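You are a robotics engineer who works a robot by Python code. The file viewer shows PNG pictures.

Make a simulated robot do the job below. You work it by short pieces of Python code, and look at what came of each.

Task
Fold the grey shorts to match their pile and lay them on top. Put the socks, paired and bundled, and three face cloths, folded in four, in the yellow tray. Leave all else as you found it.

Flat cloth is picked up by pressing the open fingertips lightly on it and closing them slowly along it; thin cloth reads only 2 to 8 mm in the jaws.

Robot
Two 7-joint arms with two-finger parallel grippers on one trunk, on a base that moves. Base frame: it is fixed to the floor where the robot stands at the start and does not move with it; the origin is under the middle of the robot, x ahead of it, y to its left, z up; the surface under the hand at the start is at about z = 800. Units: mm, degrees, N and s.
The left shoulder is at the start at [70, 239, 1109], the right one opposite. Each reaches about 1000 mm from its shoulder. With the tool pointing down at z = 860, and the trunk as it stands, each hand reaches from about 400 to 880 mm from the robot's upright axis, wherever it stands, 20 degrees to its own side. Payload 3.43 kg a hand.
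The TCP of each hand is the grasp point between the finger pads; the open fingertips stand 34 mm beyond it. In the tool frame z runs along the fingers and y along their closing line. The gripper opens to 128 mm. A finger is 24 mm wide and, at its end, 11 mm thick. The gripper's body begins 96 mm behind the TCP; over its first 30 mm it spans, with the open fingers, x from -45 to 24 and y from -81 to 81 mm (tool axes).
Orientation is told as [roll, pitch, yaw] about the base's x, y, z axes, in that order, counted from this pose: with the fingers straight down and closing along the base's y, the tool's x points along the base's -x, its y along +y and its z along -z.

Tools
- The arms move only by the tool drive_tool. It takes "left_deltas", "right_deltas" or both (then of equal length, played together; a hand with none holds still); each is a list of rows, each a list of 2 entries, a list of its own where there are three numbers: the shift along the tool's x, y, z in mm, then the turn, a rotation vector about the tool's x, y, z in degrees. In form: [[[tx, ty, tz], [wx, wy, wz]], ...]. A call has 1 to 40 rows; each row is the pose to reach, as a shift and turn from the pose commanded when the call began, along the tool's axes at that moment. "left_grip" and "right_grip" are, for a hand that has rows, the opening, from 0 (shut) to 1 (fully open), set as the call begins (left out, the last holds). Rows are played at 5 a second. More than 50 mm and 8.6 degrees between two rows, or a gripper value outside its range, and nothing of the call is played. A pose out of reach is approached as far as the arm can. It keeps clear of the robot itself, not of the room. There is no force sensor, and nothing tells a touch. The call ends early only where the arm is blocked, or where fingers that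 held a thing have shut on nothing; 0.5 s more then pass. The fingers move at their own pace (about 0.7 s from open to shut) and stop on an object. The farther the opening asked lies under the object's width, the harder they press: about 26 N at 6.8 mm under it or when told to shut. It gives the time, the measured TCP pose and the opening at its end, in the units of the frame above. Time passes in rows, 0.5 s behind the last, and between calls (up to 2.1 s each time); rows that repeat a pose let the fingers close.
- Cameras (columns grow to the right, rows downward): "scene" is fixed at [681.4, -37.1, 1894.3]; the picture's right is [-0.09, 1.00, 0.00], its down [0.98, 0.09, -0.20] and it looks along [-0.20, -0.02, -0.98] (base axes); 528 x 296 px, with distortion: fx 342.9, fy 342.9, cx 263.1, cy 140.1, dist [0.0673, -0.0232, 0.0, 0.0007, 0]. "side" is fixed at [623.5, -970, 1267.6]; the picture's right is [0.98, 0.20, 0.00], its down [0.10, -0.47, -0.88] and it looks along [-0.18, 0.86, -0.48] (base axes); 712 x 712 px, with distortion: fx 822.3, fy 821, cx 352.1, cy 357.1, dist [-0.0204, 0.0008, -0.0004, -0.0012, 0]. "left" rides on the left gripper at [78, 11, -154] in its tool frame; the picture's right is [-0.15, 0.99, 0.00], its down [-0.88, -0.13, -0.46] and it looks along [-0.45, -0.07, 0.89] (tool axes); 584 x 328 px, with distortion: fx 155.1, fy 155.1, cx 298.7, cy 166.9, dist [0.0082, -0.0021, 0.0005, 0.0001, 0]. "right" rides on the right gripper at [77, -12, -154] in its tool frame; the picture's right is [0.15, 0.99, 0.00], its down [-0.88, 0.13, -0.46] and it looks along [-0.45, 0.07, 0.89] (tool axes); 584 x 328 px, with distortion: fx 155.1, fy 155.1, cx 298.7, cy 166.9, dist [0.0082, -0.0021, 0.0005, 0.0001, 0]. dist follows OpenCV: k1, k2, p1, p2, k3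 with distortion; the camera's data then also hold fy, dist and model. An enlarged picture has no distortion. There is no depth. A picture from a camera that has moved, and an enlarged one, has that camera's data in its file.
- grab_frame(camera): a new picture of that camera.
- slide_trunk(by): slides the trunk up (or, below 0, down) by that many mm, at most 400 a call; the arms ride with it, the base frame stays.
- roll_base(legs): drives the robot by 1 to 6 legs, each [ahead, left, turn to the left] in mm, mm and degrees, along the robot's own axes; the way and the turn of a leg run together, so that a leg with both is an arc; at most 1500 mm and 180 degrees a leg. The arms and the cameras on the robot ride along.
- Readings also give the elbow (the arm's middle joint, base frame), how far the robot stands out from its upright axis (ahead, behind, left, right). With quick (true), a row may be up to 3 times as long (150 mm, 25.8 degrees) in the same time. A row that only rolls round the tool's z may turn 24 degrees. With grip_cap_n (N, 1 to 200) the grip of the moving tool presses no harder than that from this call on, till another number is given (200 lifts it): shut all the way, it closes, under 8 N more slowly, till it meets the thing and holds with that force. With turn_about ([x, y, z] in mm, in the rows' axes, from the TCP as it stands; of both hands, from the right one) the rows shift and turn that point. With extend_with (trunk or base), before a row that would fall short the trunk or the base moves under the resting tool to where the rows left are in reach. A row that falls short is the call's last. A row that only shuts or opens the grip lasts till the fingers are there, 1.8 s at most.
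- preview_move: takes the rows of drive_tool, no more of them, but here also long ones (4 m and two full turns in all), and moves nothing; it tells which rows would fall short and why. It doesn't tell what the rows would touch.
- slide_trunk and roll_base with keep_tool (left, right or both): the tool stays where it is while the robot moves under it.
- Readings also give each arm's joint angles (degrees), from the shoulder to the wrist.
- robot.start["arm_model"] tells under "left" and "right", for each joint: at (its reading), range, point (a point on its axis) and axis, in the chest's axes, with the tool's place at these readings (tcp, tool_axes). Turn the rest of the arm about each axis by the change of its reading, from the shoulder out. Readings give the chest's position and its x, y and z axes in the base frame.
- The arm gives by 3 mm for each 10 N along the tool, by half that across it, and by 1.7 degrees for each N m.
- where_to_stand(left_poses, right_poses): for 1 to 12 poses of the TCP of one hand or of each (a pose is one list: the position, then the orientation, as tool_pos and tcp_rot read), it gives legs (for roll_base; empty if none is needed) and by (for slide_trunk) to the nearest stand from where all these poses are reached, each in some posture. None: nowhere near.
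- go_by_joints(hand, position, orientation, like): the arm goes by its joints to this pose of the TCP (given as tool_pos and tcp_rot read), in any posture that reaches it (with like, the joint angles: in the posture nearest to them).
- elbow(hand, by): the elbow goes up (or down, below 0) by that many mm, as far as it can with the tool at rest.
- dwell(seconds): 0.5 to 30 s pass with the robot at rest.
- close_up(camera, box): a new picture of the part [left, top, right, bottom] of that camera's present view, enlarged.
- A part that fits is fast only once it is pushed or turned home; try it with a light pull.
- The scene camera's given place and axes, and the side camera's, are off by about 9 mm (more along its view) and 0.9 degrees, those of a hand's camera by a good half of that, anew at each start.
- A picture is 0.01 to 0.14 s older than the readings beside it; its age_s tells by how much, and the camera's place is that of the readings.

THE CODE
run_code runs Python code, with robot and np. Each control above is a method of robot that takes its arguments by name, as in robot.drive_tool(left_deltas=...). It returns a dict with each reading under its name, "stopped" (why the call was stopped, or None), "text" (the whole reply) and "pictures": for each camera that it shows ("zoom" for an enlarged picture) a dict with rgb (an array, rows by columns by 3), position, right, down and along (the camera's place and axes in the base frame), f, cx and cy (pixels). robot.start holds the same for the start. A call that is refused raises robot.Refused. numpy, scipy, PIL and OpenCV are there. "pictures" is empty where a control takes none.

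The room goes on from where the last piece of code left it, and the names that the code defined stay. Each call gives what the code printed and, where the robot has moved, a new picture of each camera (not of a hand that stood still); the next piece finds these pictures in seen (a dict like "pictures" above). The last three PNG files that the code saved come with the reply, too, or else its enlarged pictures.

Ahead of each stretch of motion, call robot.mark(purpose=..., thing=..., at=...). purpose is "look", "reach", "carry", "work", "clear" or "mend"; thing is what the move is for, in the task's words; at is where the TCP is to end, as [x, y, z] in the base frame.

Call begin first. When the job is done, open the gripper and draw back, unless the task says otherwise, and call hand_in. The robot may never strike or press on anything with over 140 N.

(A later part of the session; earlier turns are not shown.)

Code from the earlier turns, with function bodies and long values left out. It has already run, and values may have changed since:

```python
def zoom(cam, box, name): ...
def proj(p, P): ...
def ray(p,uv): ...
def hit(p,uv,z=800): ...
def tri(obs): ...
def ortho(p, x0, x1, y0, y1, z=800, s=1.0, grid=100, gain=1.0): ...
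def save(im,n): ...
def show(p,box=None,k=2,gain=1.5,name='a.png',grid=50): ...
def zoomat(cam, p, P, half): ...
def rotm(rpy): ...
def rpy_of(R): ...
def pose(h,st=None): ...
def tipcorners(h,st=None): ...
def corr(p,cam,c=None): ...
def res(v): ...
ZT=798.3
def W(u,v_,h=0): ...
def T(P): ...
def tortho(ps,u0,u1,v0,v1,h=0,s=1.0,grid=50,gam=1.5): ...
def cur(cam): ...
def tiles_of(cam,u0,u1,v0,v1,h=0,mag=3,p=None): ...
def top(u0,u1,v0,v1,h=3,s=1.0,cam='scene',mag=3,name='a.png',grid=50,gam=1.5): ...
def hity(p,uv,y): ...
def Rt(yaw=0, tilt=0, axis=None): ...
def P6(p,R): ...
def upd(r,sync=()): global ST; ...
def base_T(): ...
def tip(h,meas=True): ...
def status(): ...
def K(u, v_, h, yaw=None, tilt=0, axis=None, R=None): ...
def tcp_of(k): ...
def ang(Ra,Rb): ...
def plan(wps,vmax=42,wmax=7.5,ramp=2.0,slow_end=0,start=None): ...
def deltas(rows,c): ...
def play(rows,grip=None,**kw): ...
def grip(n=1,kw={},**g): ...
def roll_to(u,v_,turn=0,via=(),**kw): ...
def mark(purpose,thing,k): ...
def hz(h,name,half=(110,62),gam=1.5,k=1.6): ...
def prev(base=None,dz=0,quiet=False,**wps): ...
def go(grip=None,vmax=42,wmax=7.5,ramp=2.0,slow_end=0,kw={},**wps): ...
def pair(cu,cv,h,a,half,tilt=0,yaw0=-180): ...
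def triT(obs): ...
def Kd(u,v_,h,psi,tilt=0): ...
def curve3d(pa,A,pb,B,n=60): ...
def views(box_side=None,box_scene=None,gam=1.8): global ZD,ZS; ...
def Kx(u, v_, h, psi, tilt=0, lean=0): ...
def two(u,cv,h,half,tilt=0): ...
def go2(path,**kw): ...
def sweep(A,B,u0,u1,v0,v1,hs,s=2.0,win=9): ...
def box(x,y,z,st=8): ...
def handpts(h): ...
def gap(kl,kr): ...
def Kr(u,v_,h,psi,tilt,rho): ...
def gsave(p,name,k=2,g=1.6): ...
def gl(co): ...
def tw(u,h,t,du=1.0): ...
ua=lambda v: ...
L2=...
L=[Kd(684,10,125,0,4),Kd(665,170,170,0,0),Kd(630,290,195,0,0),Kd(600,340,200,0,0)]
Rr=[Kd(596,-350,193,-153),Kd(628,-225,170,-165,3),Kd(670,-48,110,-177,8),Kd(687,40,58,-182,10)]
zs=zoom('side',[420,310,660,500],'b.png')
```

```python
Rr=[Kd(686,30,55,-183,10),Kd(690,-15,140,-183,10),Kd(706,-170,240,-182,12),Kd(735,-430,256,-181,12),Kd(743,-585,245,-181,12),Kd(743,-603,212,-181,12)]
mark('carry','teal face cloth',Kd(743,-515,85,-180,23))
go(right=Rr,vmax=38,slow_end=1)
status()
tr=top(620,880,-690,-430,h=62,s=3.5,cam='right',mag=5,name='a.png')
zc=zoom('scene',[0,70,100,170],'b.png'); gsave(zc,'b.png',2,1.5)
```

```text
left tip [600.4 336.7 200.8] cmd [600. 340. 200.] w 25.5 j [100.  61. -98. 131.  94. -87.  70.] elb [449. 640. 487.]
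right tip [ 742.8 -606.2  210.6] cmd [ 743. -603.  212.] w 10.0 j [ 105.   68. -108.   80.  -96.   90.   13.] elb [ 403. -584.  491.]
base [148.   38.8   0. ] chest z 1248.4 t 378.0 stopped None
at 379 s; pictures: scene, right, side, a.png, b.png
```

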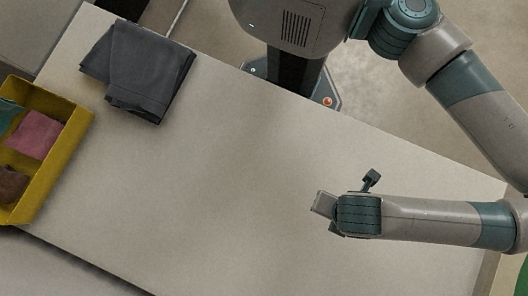

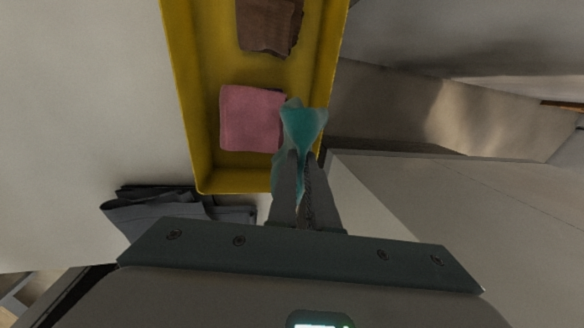

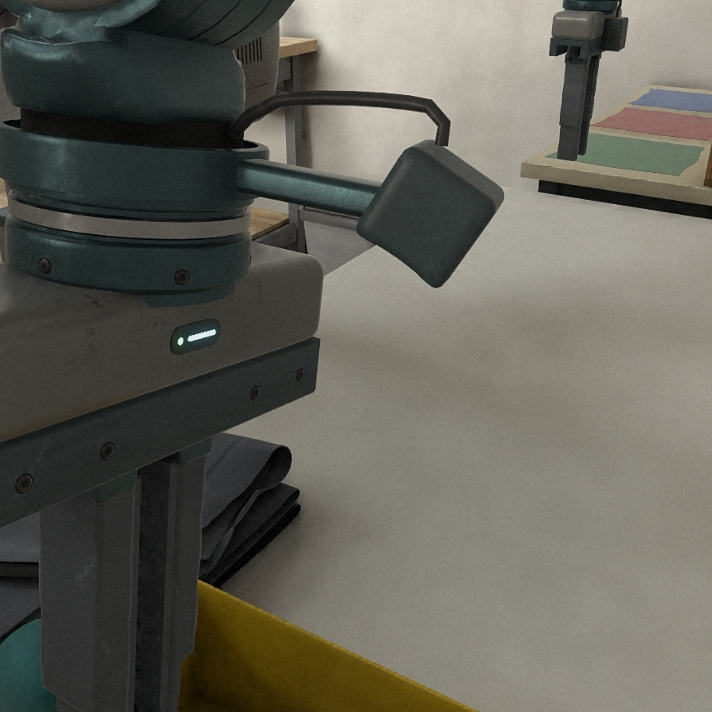

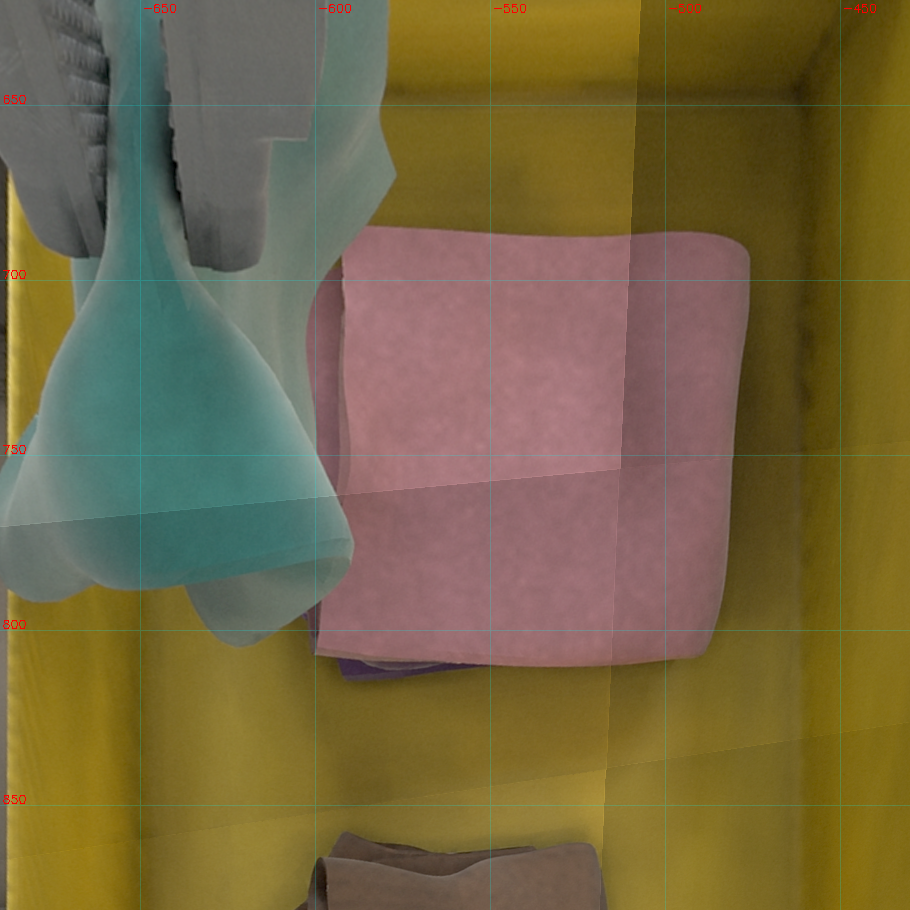

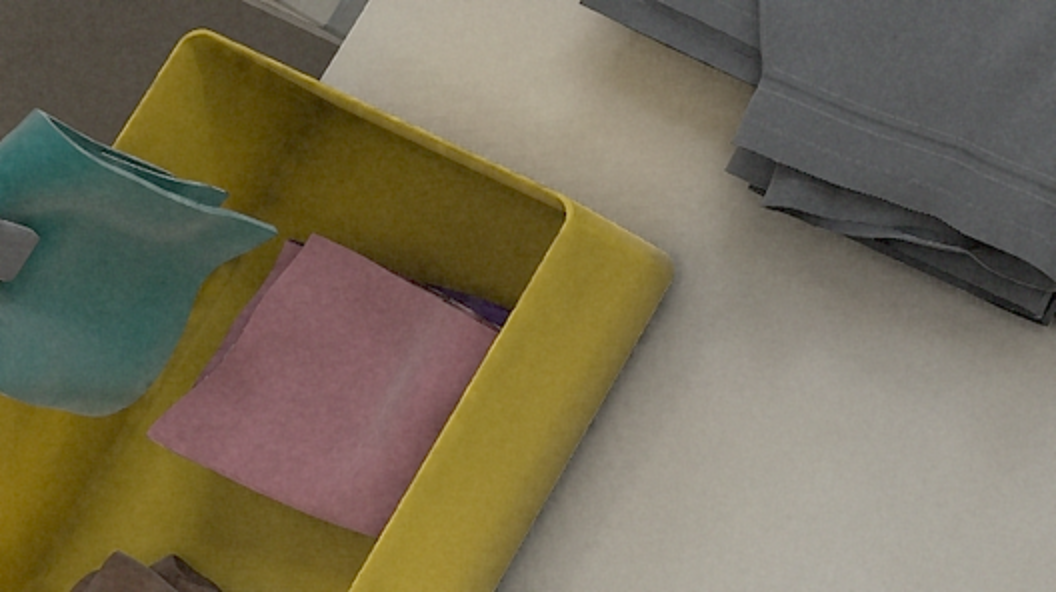

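```python
c_=corr(zc,'scene'); pr=tr[0]
print('flare',triT([(c_,(138,116)),(pr,proj(pr,W(670,-577,62)))]))
print('far bottom',triT([(c_,(55,207)),(pr,proj(pr,W(804,-622,62)))]))
print('top far',[T(hit(pr,proj(pr,W(780,-692,62)),ZT+h)).round() for h in (110,125,140)])
print('pink corners',triT([(c_,(156,117)),(pr,proj(pr,W(684,-593,62)))]),triT([(c_,(74,217)),(pr,proj(pr,W(807,-600,62)))]))
Rr=[Kd(743,-597,176,-181,14),Kd(743,-567,151,-181,21),Kd(743,-533,116,-181,29),Kd(743,-510,86,-181,34)]
print(prev(right=Rr))
```

```text
flare (array([ 689. , -574.4,  102. ]), array([0.2, 0.2]))
far bottom (array([ 805.1, -618.8,   77.3]), array([0.3, 0.3]))
top far [array([ 786., -672.,  110.]), array([ 788., -665.,  125.]), array([ 790., -659.,  140.])]
pink corners (array([ 682.7, -592.9,   56.2]), array([1.3, 1.3])) (array([ 807. , -598.6,   73.3]), array([0.4, 0.4]))
every row is in reach
True
at 379 s; pictures: scene, side
```

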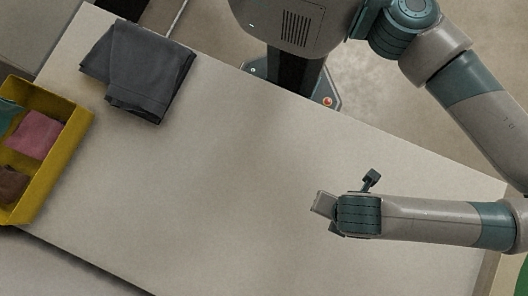

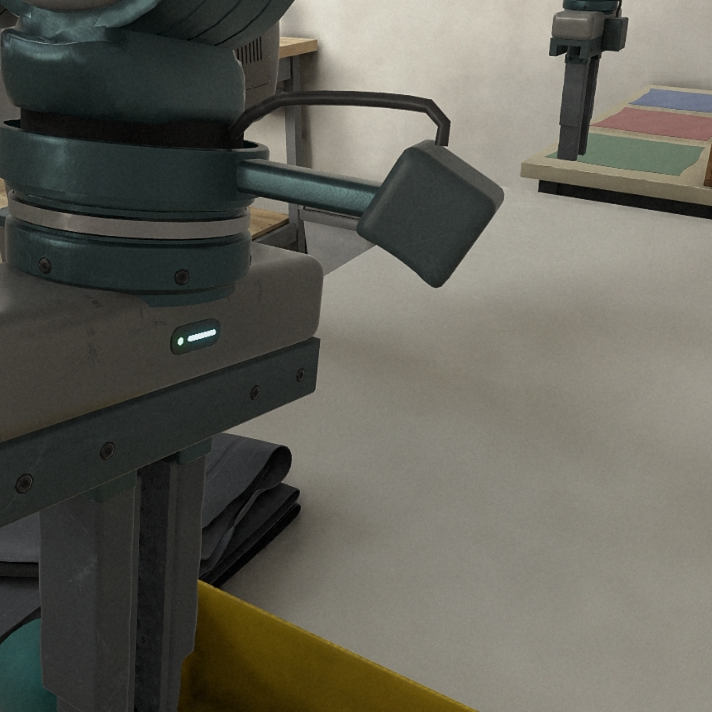

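```python
Rr=[Kd(762,-565,222,-155,19),Kd(792,-545,218,-112,32),Kd(806,-541,205,-90,42)]
Rl=[Kd(798,-541,180,-90,43),Kd(765,-541,150,-90,43),Kd(735,-541,115,-90,42),Kd(711,-541,84,-90,40)]
print(prev(right=Rr+Rl+[Kd(690,-541,110,-90,30),Kd(650,-530,200,-90,15)]))
mark('carry','teal face cloth',Rl[-1])
go(right=Rr,vmax=24,wmax=6.5,slow_end=1)
status()
tr=top(640,960,-680,-420,h=65,s=3,cam='right',mag=5,name='a.png')
zc=zoom('scene',[0,90,100,200],'b.png'); gsave(zc,'b.png',2,1.5)
```

```text
every row is in reach
True
left tip [600.4 336.7 200.8] cmd [600. 340. 200.] w 25.5 j [100.  61. -98. 131.  94. -87.  69.] elb [449. 640. 487.]
right tip [ 805.8 -543.5  204.1] cmd [ 806. -541.  205.] w 9.8 j [ 101.   84. -109.  103. -109.   43.  -62.] elb [ 297. -622.  455.]
base [148.   38.8   0. ] chest z 1248.6 t 382.7 stopped None
at 383 s; pictures: scene, right, side, a.png, b.png
```

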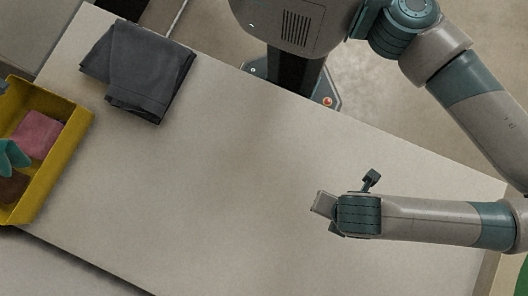

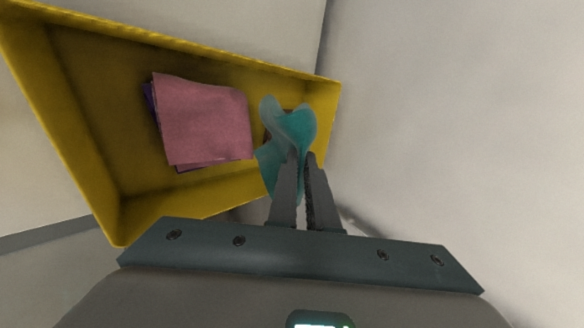

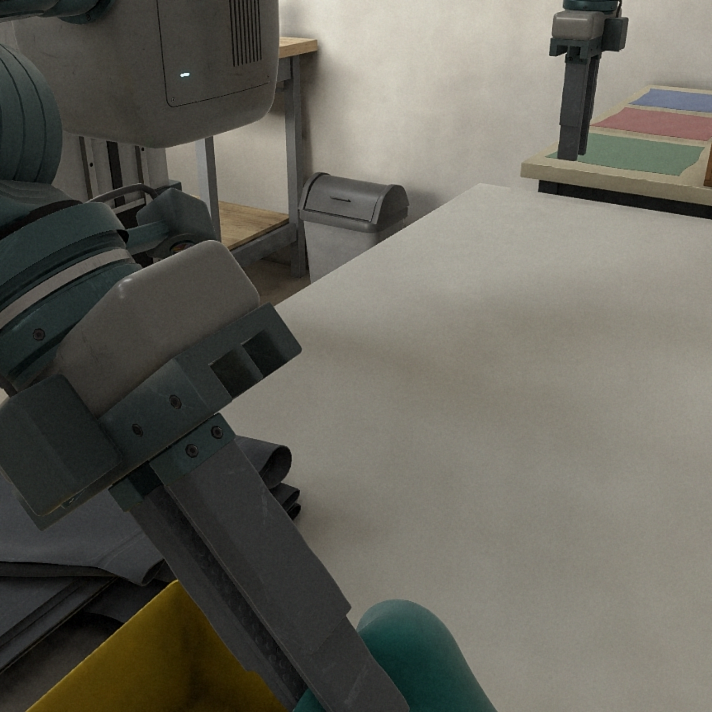

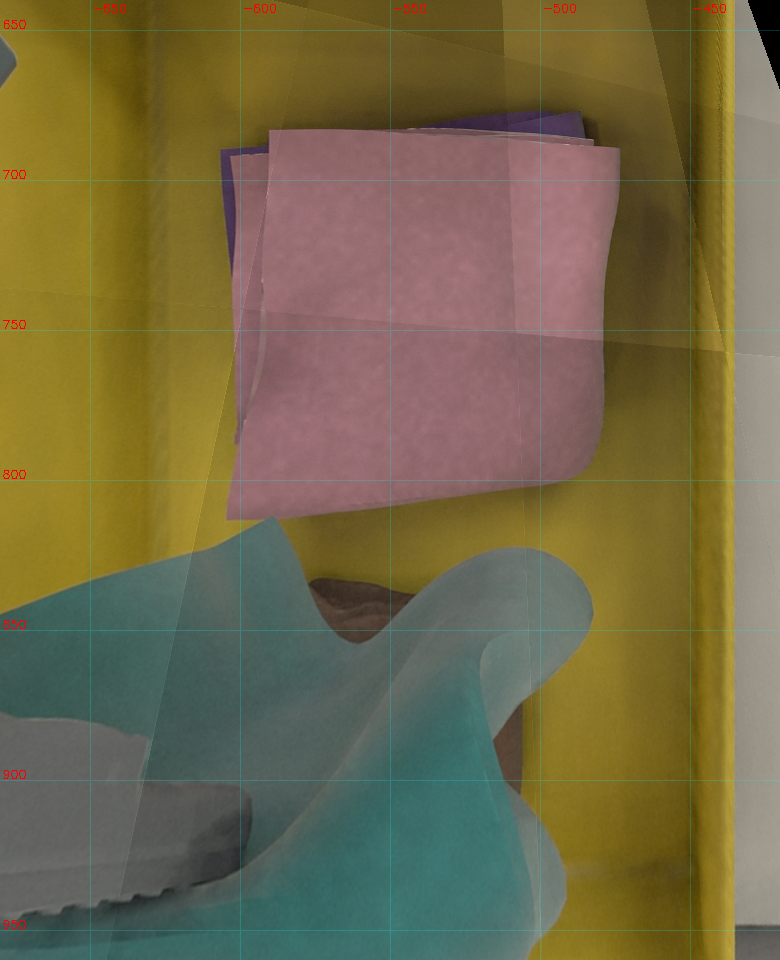

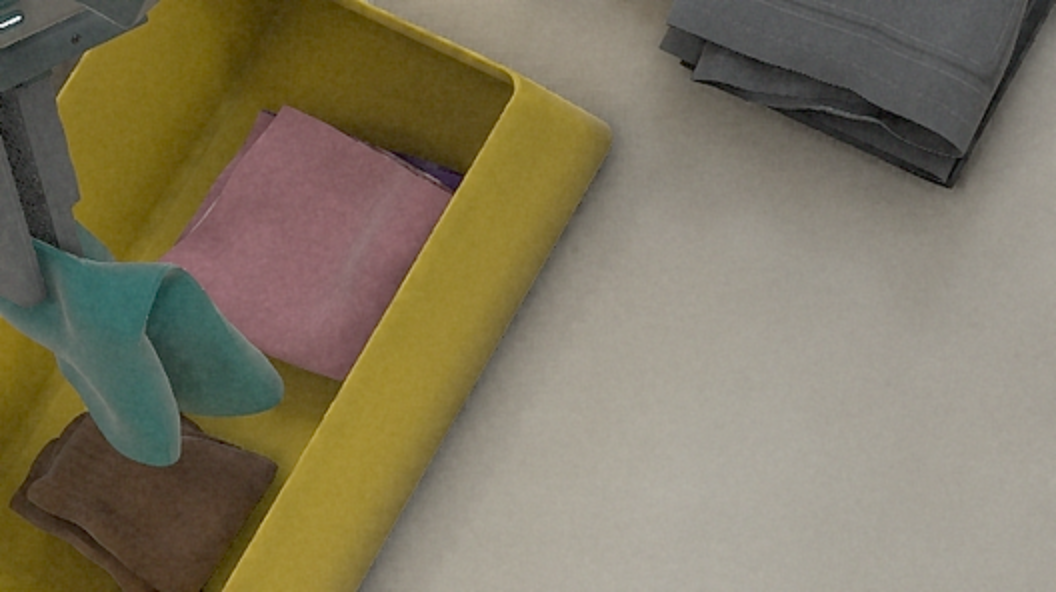

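```python
Rl=[Kd(829,-539,186,-90,43),Kd(827,-539,165,-90,44),Kd(788,-539,152,-90,44),Kd(742,-539,121,-90,44),Kd(707,-539,86,-90,42)]
go(right=Rl,vmax=18,slow_end=1)
status()
tr=top(620,900,-680,-420,h=75,s=3.4,cam='right',mag=6,name='a.png')
zc=zoom('scene',[0,90,100,200],'b.png'); gsave(zc,'b.png',2,1.5)
zr=zoom('right',[200,70,400,220],'c.png'); gsave(zr,'c.png',2,1.8)
```

```text
left tip [600.4 336.8 200.8] cmd [600. 340. 200.] w 25.5 j [100.  61. -98. 131.  94. -87.  69.] elb [449. 640. 487.]
right tip [ 706.6 -540.8   85.2] cmd [ 707. -539.   86.] w 9.8 j [  90.   92. -117.  112. -134.   29.  -44.] elb [ 232. -628.  436.]
base [148.   38.8   0. ] chest z 1248.4 t 386.3 stopped None
at 386 s; pictures: scene, right, side, a.png, b.png, c.png
```

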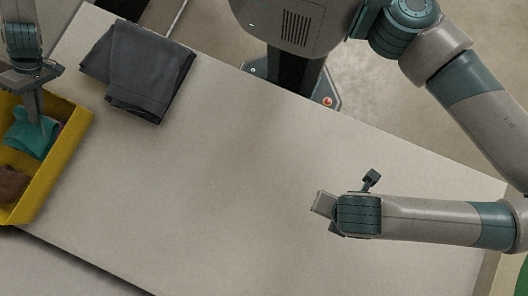

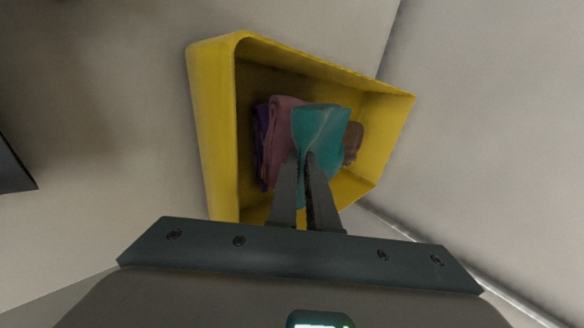

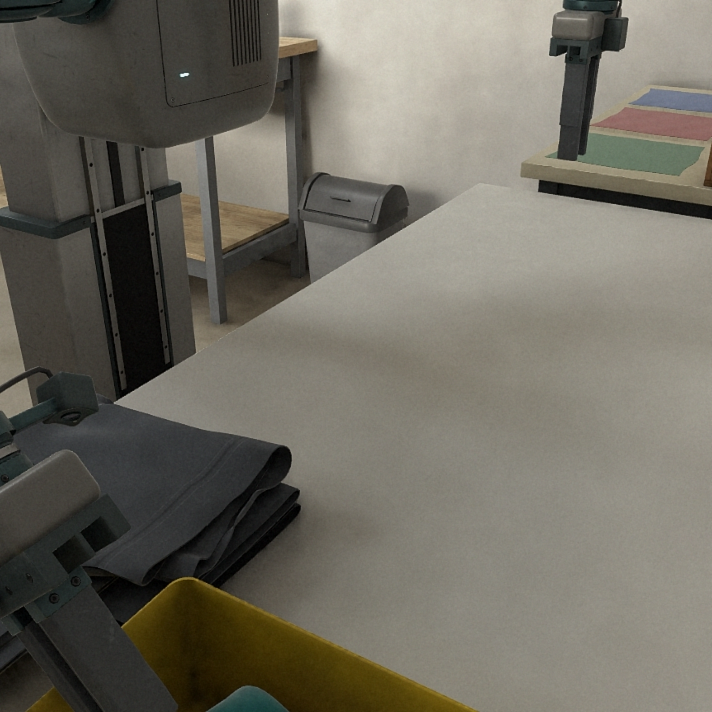

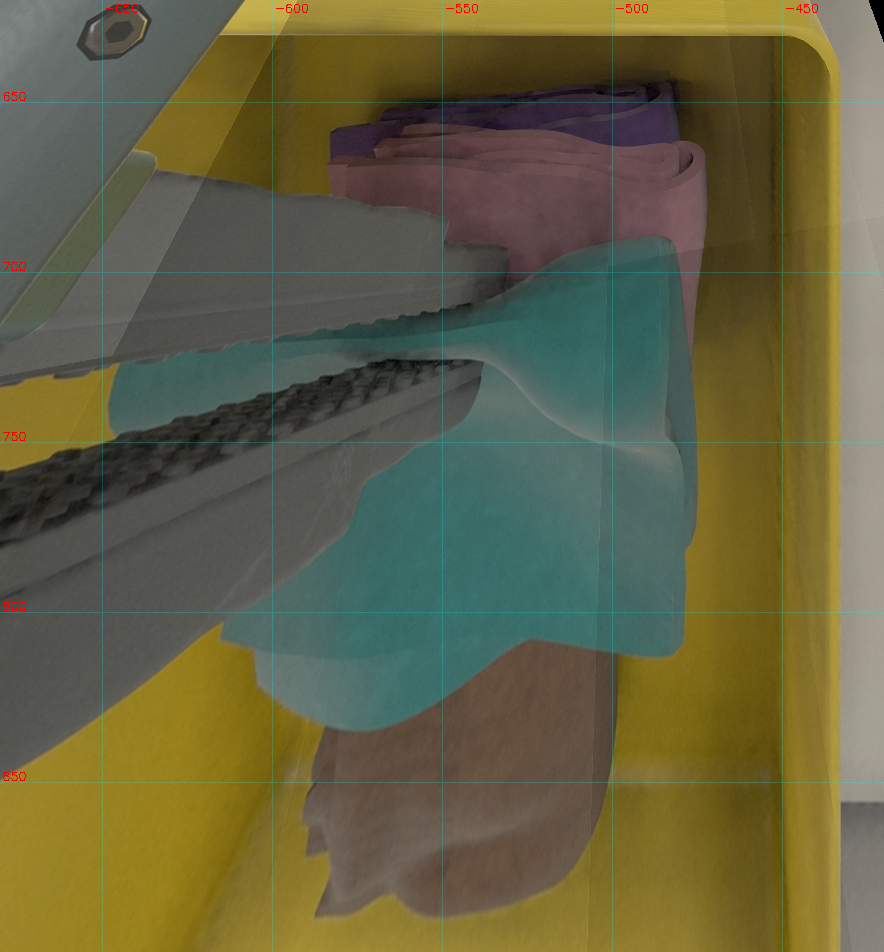

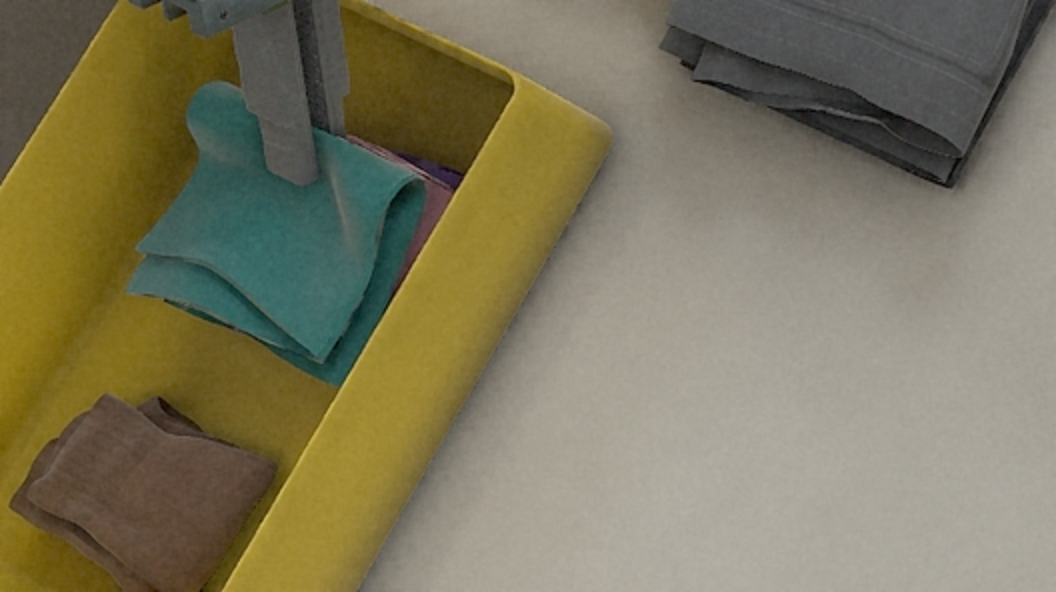

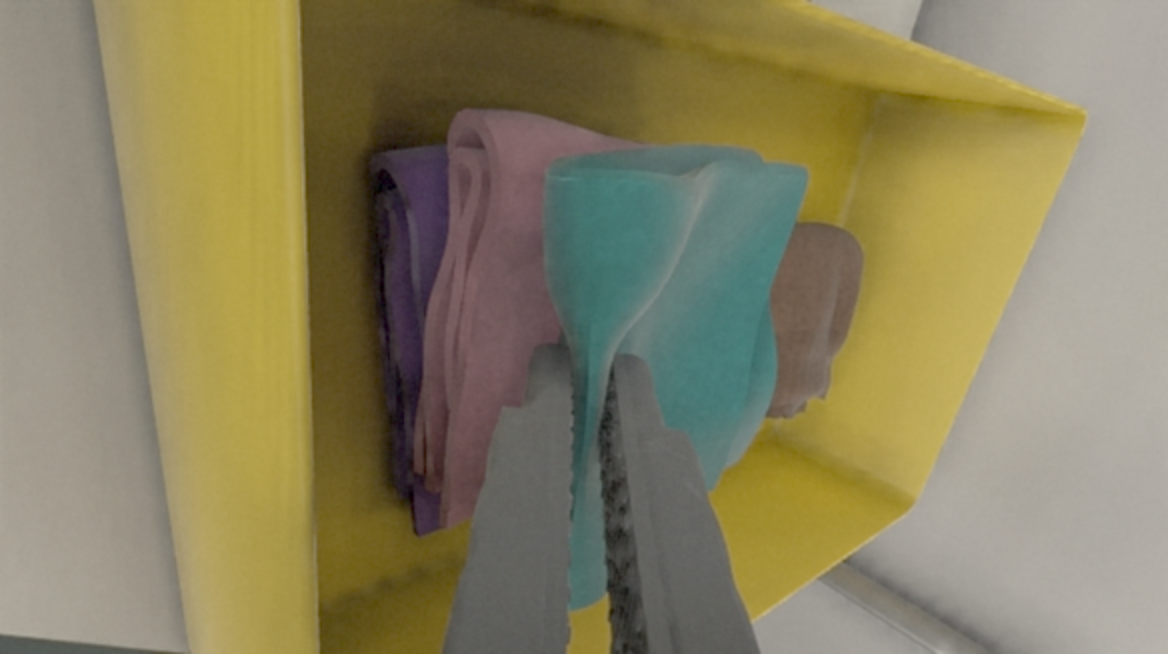

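```python
Rr=[Kd(704,-539,87,-90,41.5),Kd(682,-539,114,-90,37),Kd(655,-520,190,-90,25)]
mark('clear','teal face cloth',Rr[-1])
go(right=Rr,grip={'right':32},vmax=18,ramp=3.0,slow_end=1)
status()
tr=top(620,900,-680,-420,h=85,s=3.4,cam='right',mag=6,name='a.png')
zc=zoom('scene',[0,90,100,200],'b.png'); gsave(zc,'b.png',2,1.5)
c=proj(cur('right'),W(750,-545,60)); zr=zoom('right',[c[0]-70,c[1]-48,c[0]+70,c[1]+48],'c.png'); gsave(zr,'c.png',2,1.8)
```

```text
left tip [600.3 336.7 200.8] cmd [600. 340. 200.] w 25.5 j [100.  61. -98. 131.  94. -87.  69.] elb [449. 640. 487.]
right tip [ 655.  -521.7  189.2] cmd [ 655. -520.  190.] w 31.6 j [  96.   95.  -98.  118. -102.   66.  -63.] elb [ 218. -628.  446.]
base [148.   38.8   0. ] chest z 1248.4 t 388.7 stopped None
at 389 s; pictures: scene, right, side, a.png, b.png, c.png
```

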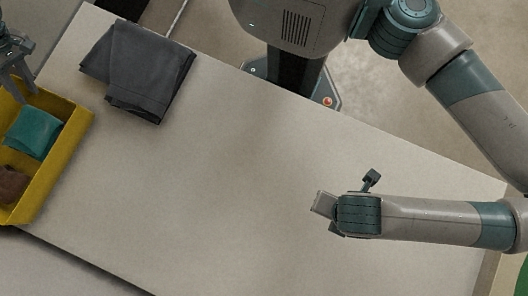

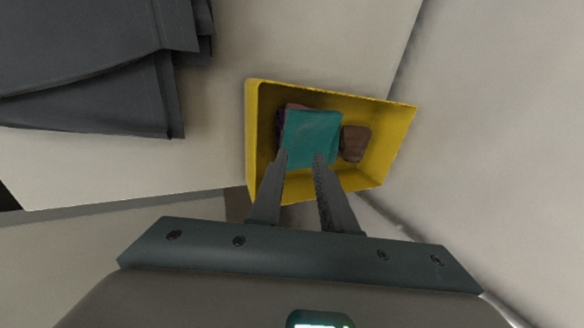

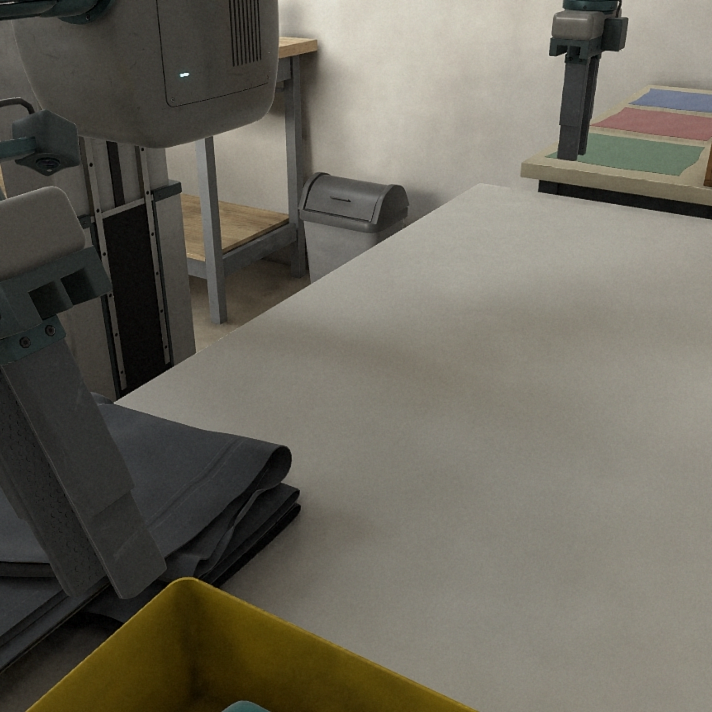

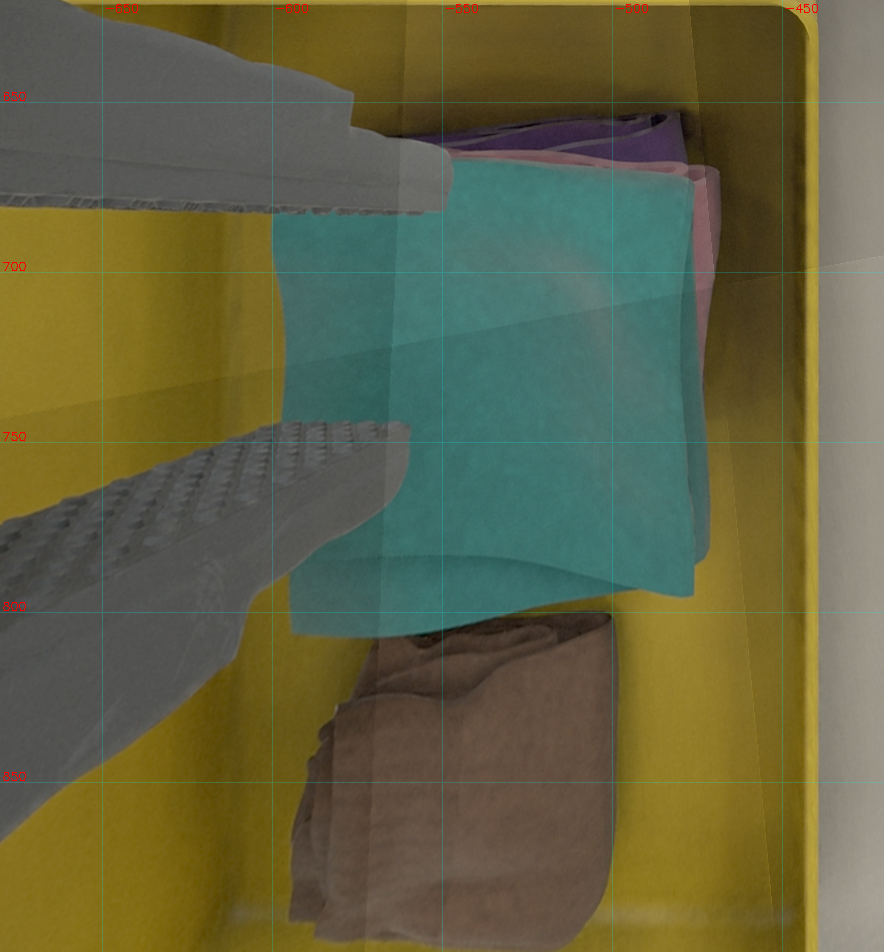

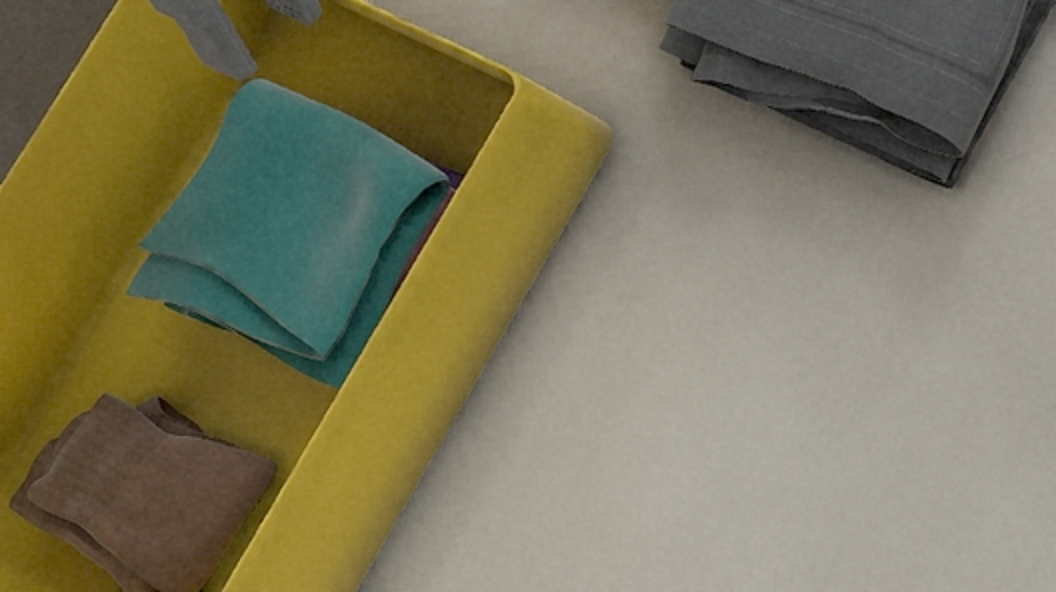

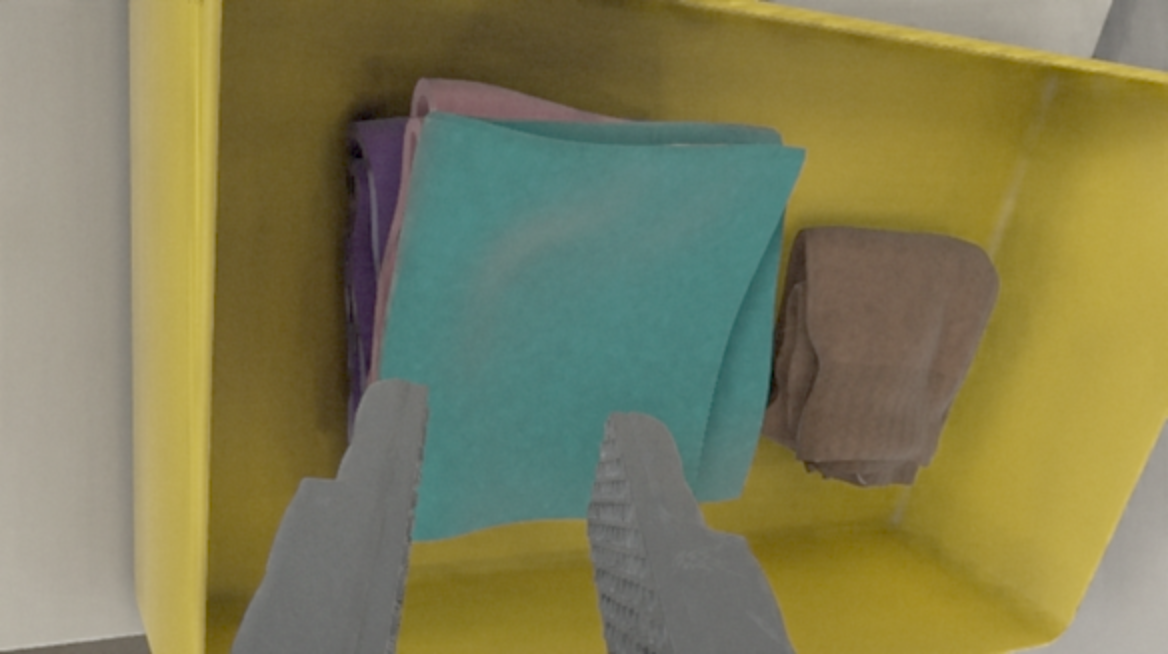

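```python
c_=corr(zc,'scene'); pr=tr[0]
for nm,uv,q in [('L4',(70,123),(785,-596)),('L3',(63,147),(806,-594)),('top loop',(161,179),(795,-476)),('crease +v',(223,89),(673,-476))]:
    print(nm,triT([(c_,uv),(pr,proj(pr,W(q[0],q[1],85)))]))
print('L1/L2',[T(hit(c_,(82,152),ZT+h)).round() for h in (70,78)])
z1=zoom('scene',[60,0,220,135],'a.png'); gsave(z1,'a.png',2,1.6)
z2=zoom('side',[0,370,320,690],'b.png'); gsave(z2,'b.png',1.3,1.8)
z3=zoom('right',[0,0,260,160],'c.png'); gsave(z3,'c.png',2,1.8)
```

```text
L4 (array([ 783.6, -595.8,   87.7]), array([1.2, 1.2]))
L3 (array([ 811.2, -597. ,   79. ]), array([0.5, 0.5]))
top loop (array([ 795.9, -476.1,   83.9]), array([0.1, 0.1]))
crease +v (array([ 681.4, -478.5,   65.1]), array([0.3, 0.3]))
L1/L2 [array([ 808., -581.,   70.]), array([ 807., -575.,   78.])]
at 389 s; pictures: a.png, b.png, c.png
```

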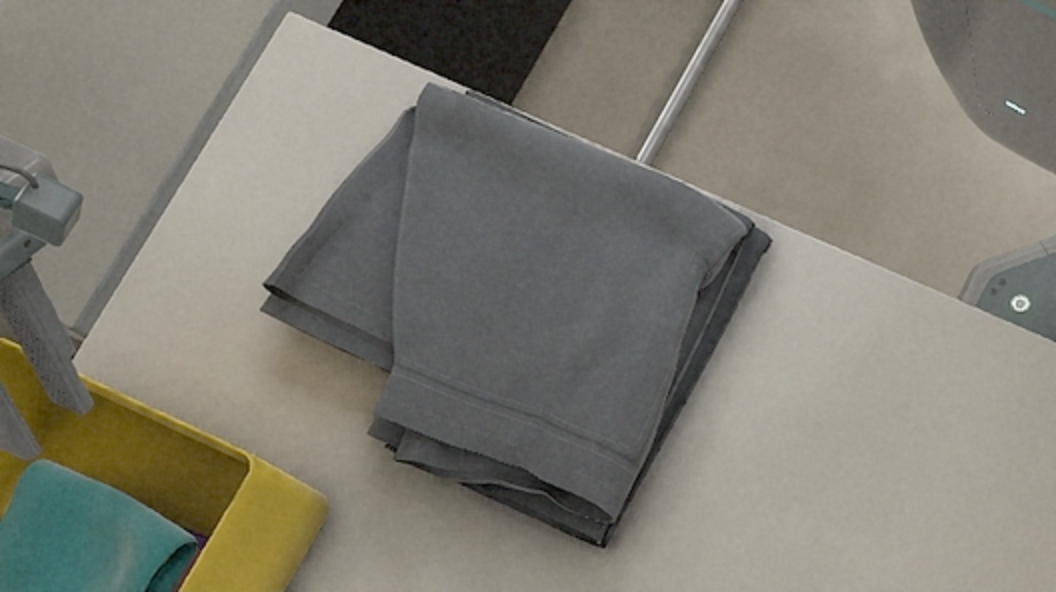

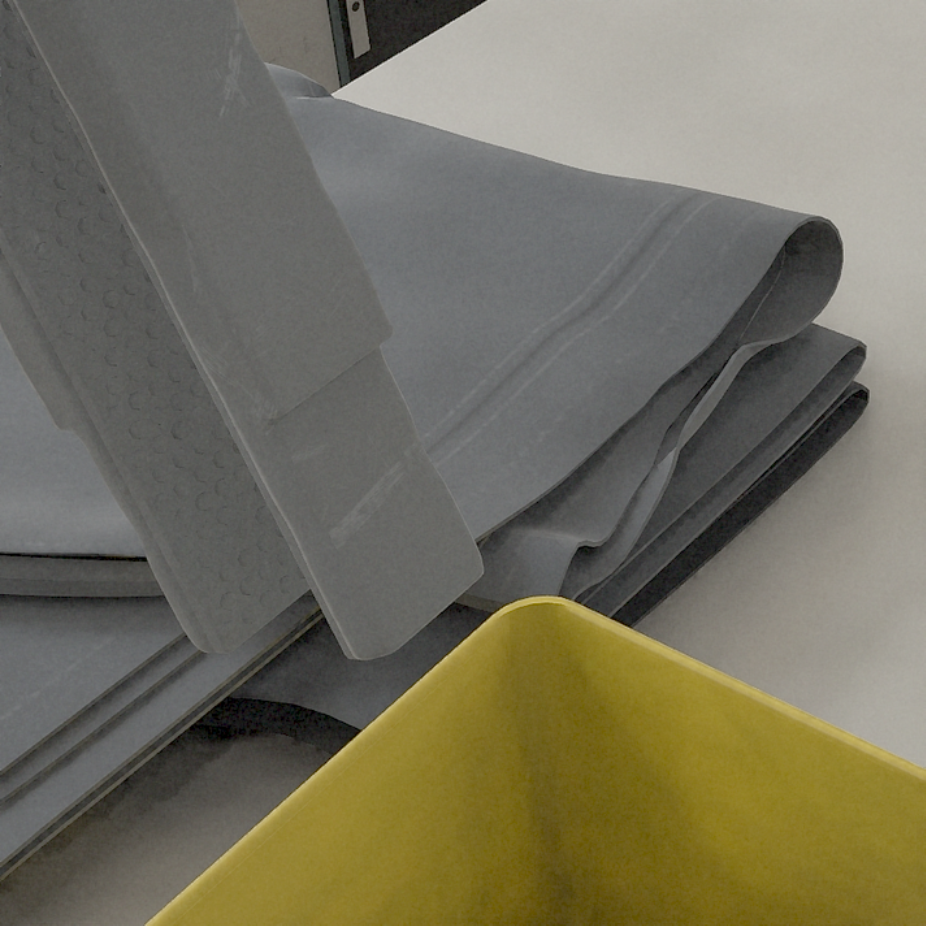

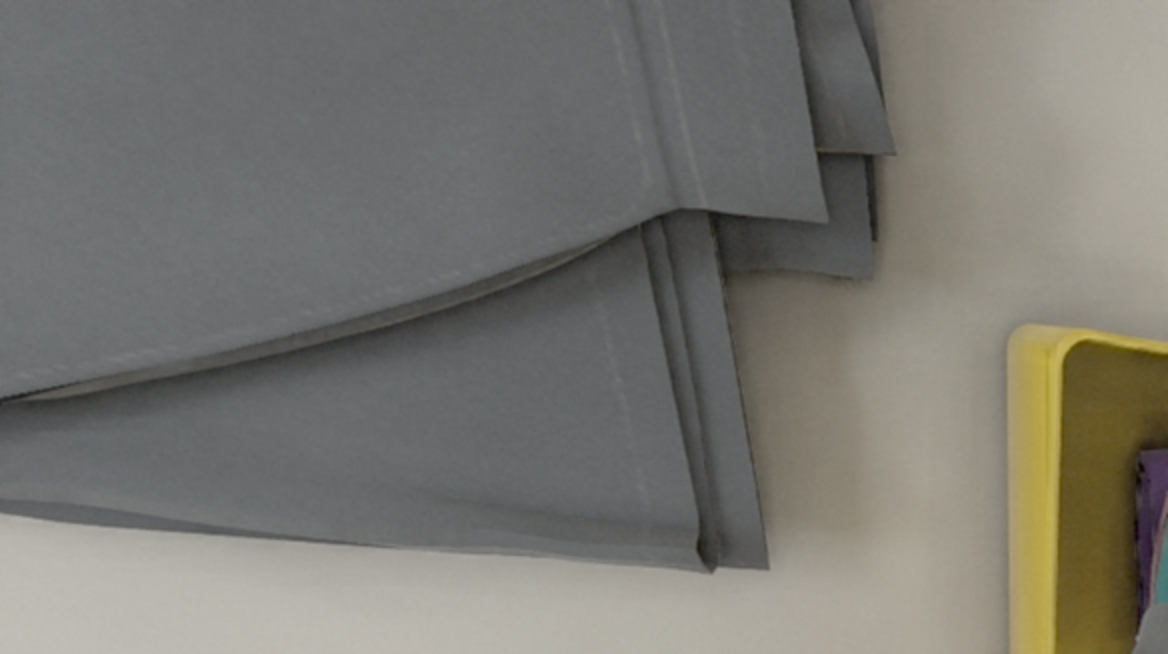

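```python
ts=top(640,840,-630,-450,h=82,s=5,cam='scene',mag=6,name='a.png',grid=20)
tr=top(640,840,-630,-450,h=82,s=5,cam='right',mag=6,name='b.png',grid=20)
Hm,Q=sweep(tr,ts,650,830,-620,-460,list(range(56,112,2)),s=3,win=14)
print('   ',list(range(-596,-480,10)))
for u in range(670,815,10):
    print(u,[ (int(Hm[(u-650)*3,(v+620)*3]) if Q[(u-650)*3,(v+620)*3]>0.3 else -1) for v in range(-596,-480,10)])
```

```text
[-596, -586, -576, -566, -556, -546, -536, -526, -516, -506, -496, -486]
670 [-1, 86, 88, 106, 108, 62, 58, 56, 58, 60, 58, -1]
680 [-1, -1, -1, 106, 62, 62, 58, 56, 58, 58, 58, 56]
690 [-1, -1, -1, -1, -1, -1, -1, -1, 58, 60, -1, -1]
700 [-1, 80, 80, 78, 74, -1, -1, -1, -1, 82, 84, 78]
710 [74, -1, -1, -1, 72, -1, -1, -1, 70, 80, 82, 80]
720 [74, 78, 78, 74, -1, 70, -1, -1, -1, 76, -1, 80]
730 [74, -1, 78, 76, 72, 72, -1, -1, -1, 76, 58, 82]
740 [74, -1, -1, -1, 74, 74, 70, -1, -1, -1, -1, 80]
750 [-1, 92, -1, -1, -1, 76, -1, -1, -1, -1, -1, 78]
760 [-1, -1, -1, -1, 78, 76, -1, -1, -1, -1, -1, 78]
770 [-1, 106, 110, -1, 90, 90, 88, 78, 108, -1, -1, 78]
780 [-1, 80, 88, 90, 90, 88, 86, 86, 84, 86, 86, 78]
790 [-1, -1, 88, 90, 90, 88, 86, 84, 84, 86, 86, -1]
800 [76, -1, 56, 58, 58, 88, 86, 84, 84, 84, 84, -1]
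810 [74, 56, 56, 56, 58, 60, 86, 84, 66, 86, 68, 68]
at 389 s; pictures: a.png, b.png
```

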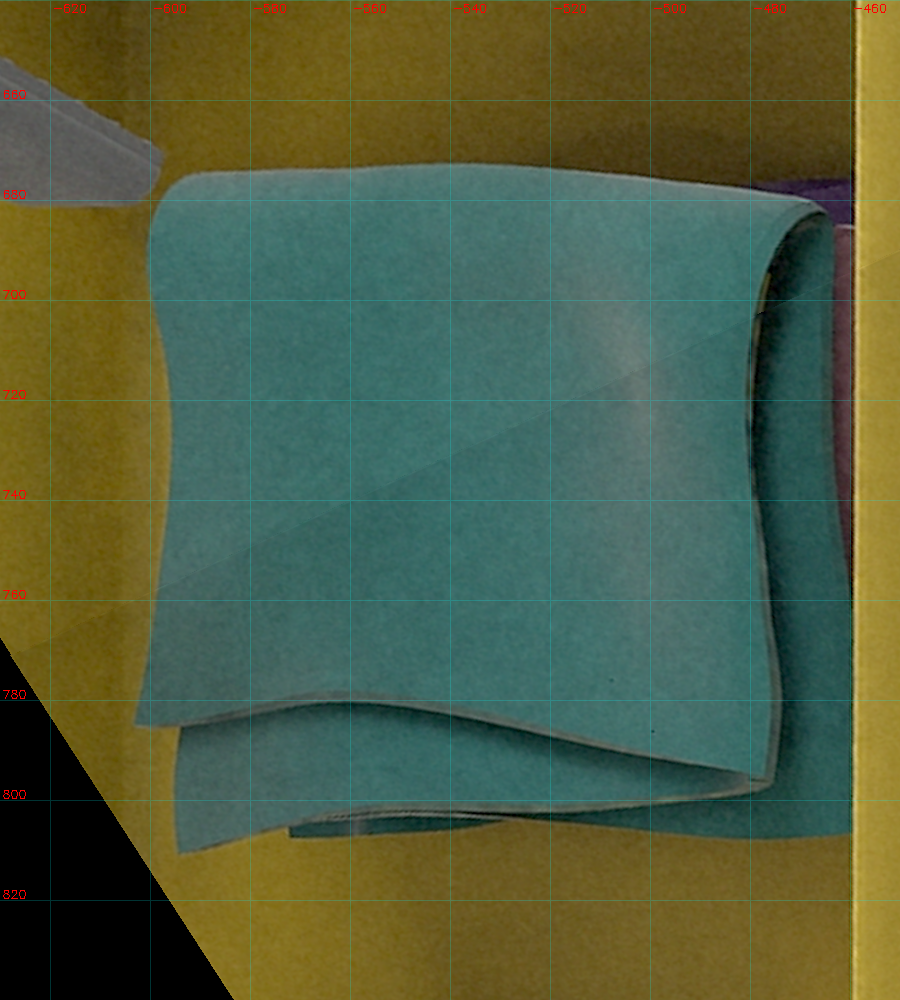

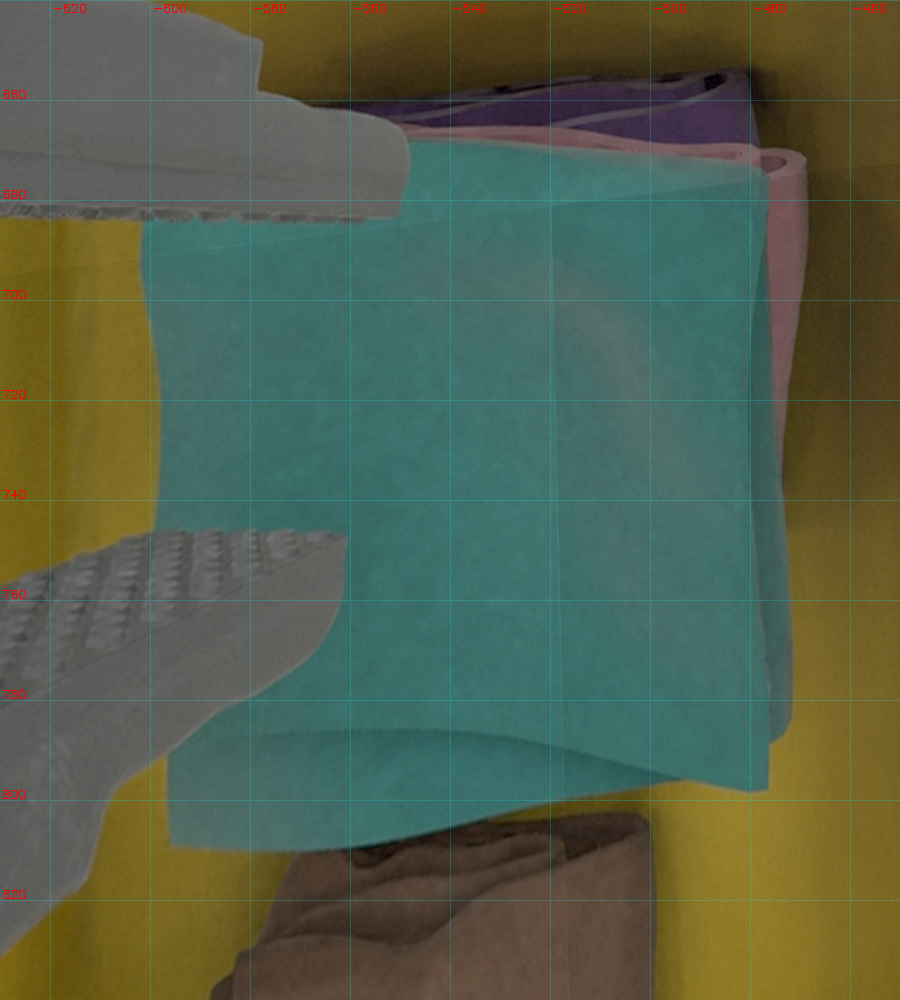

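```python
Rr=[Kd(735,-562,140,-90,23),Kd(769,-576,100,-90,22),Kd(772,-577,80.5,-90,22)]
mark('mend','teal face cloth',Rr[-1])
go(right=Rr,grip={'right':33},vmax=24,slow_end=2)
status()
hz('right','a.png',(70,40))
zc=zoom('scene',[0,100,80,170],'b.png'); gsave(zc,'b.png',2,1.5)
```

```text
left tip [600.2 336.7 200.9] cmd [600. 340. 200.] w 25.5 j [100.  61. -98. 131.  94. -87.  70.] elb [449. 640. 487.]
right tip [ 771.7 -578.5   80.2] cmd [ 772.  -577.    80.5] w 31.6 j [  89.   77. -108.   88.  -95.   50.  -76.] elb [ 348. -608.  440.]
base [148.   38.8   0. ] chest z 1248.9 t 391.2 stopped None
at 391 s; pictures: scene, right, side, a.png, b.png
```

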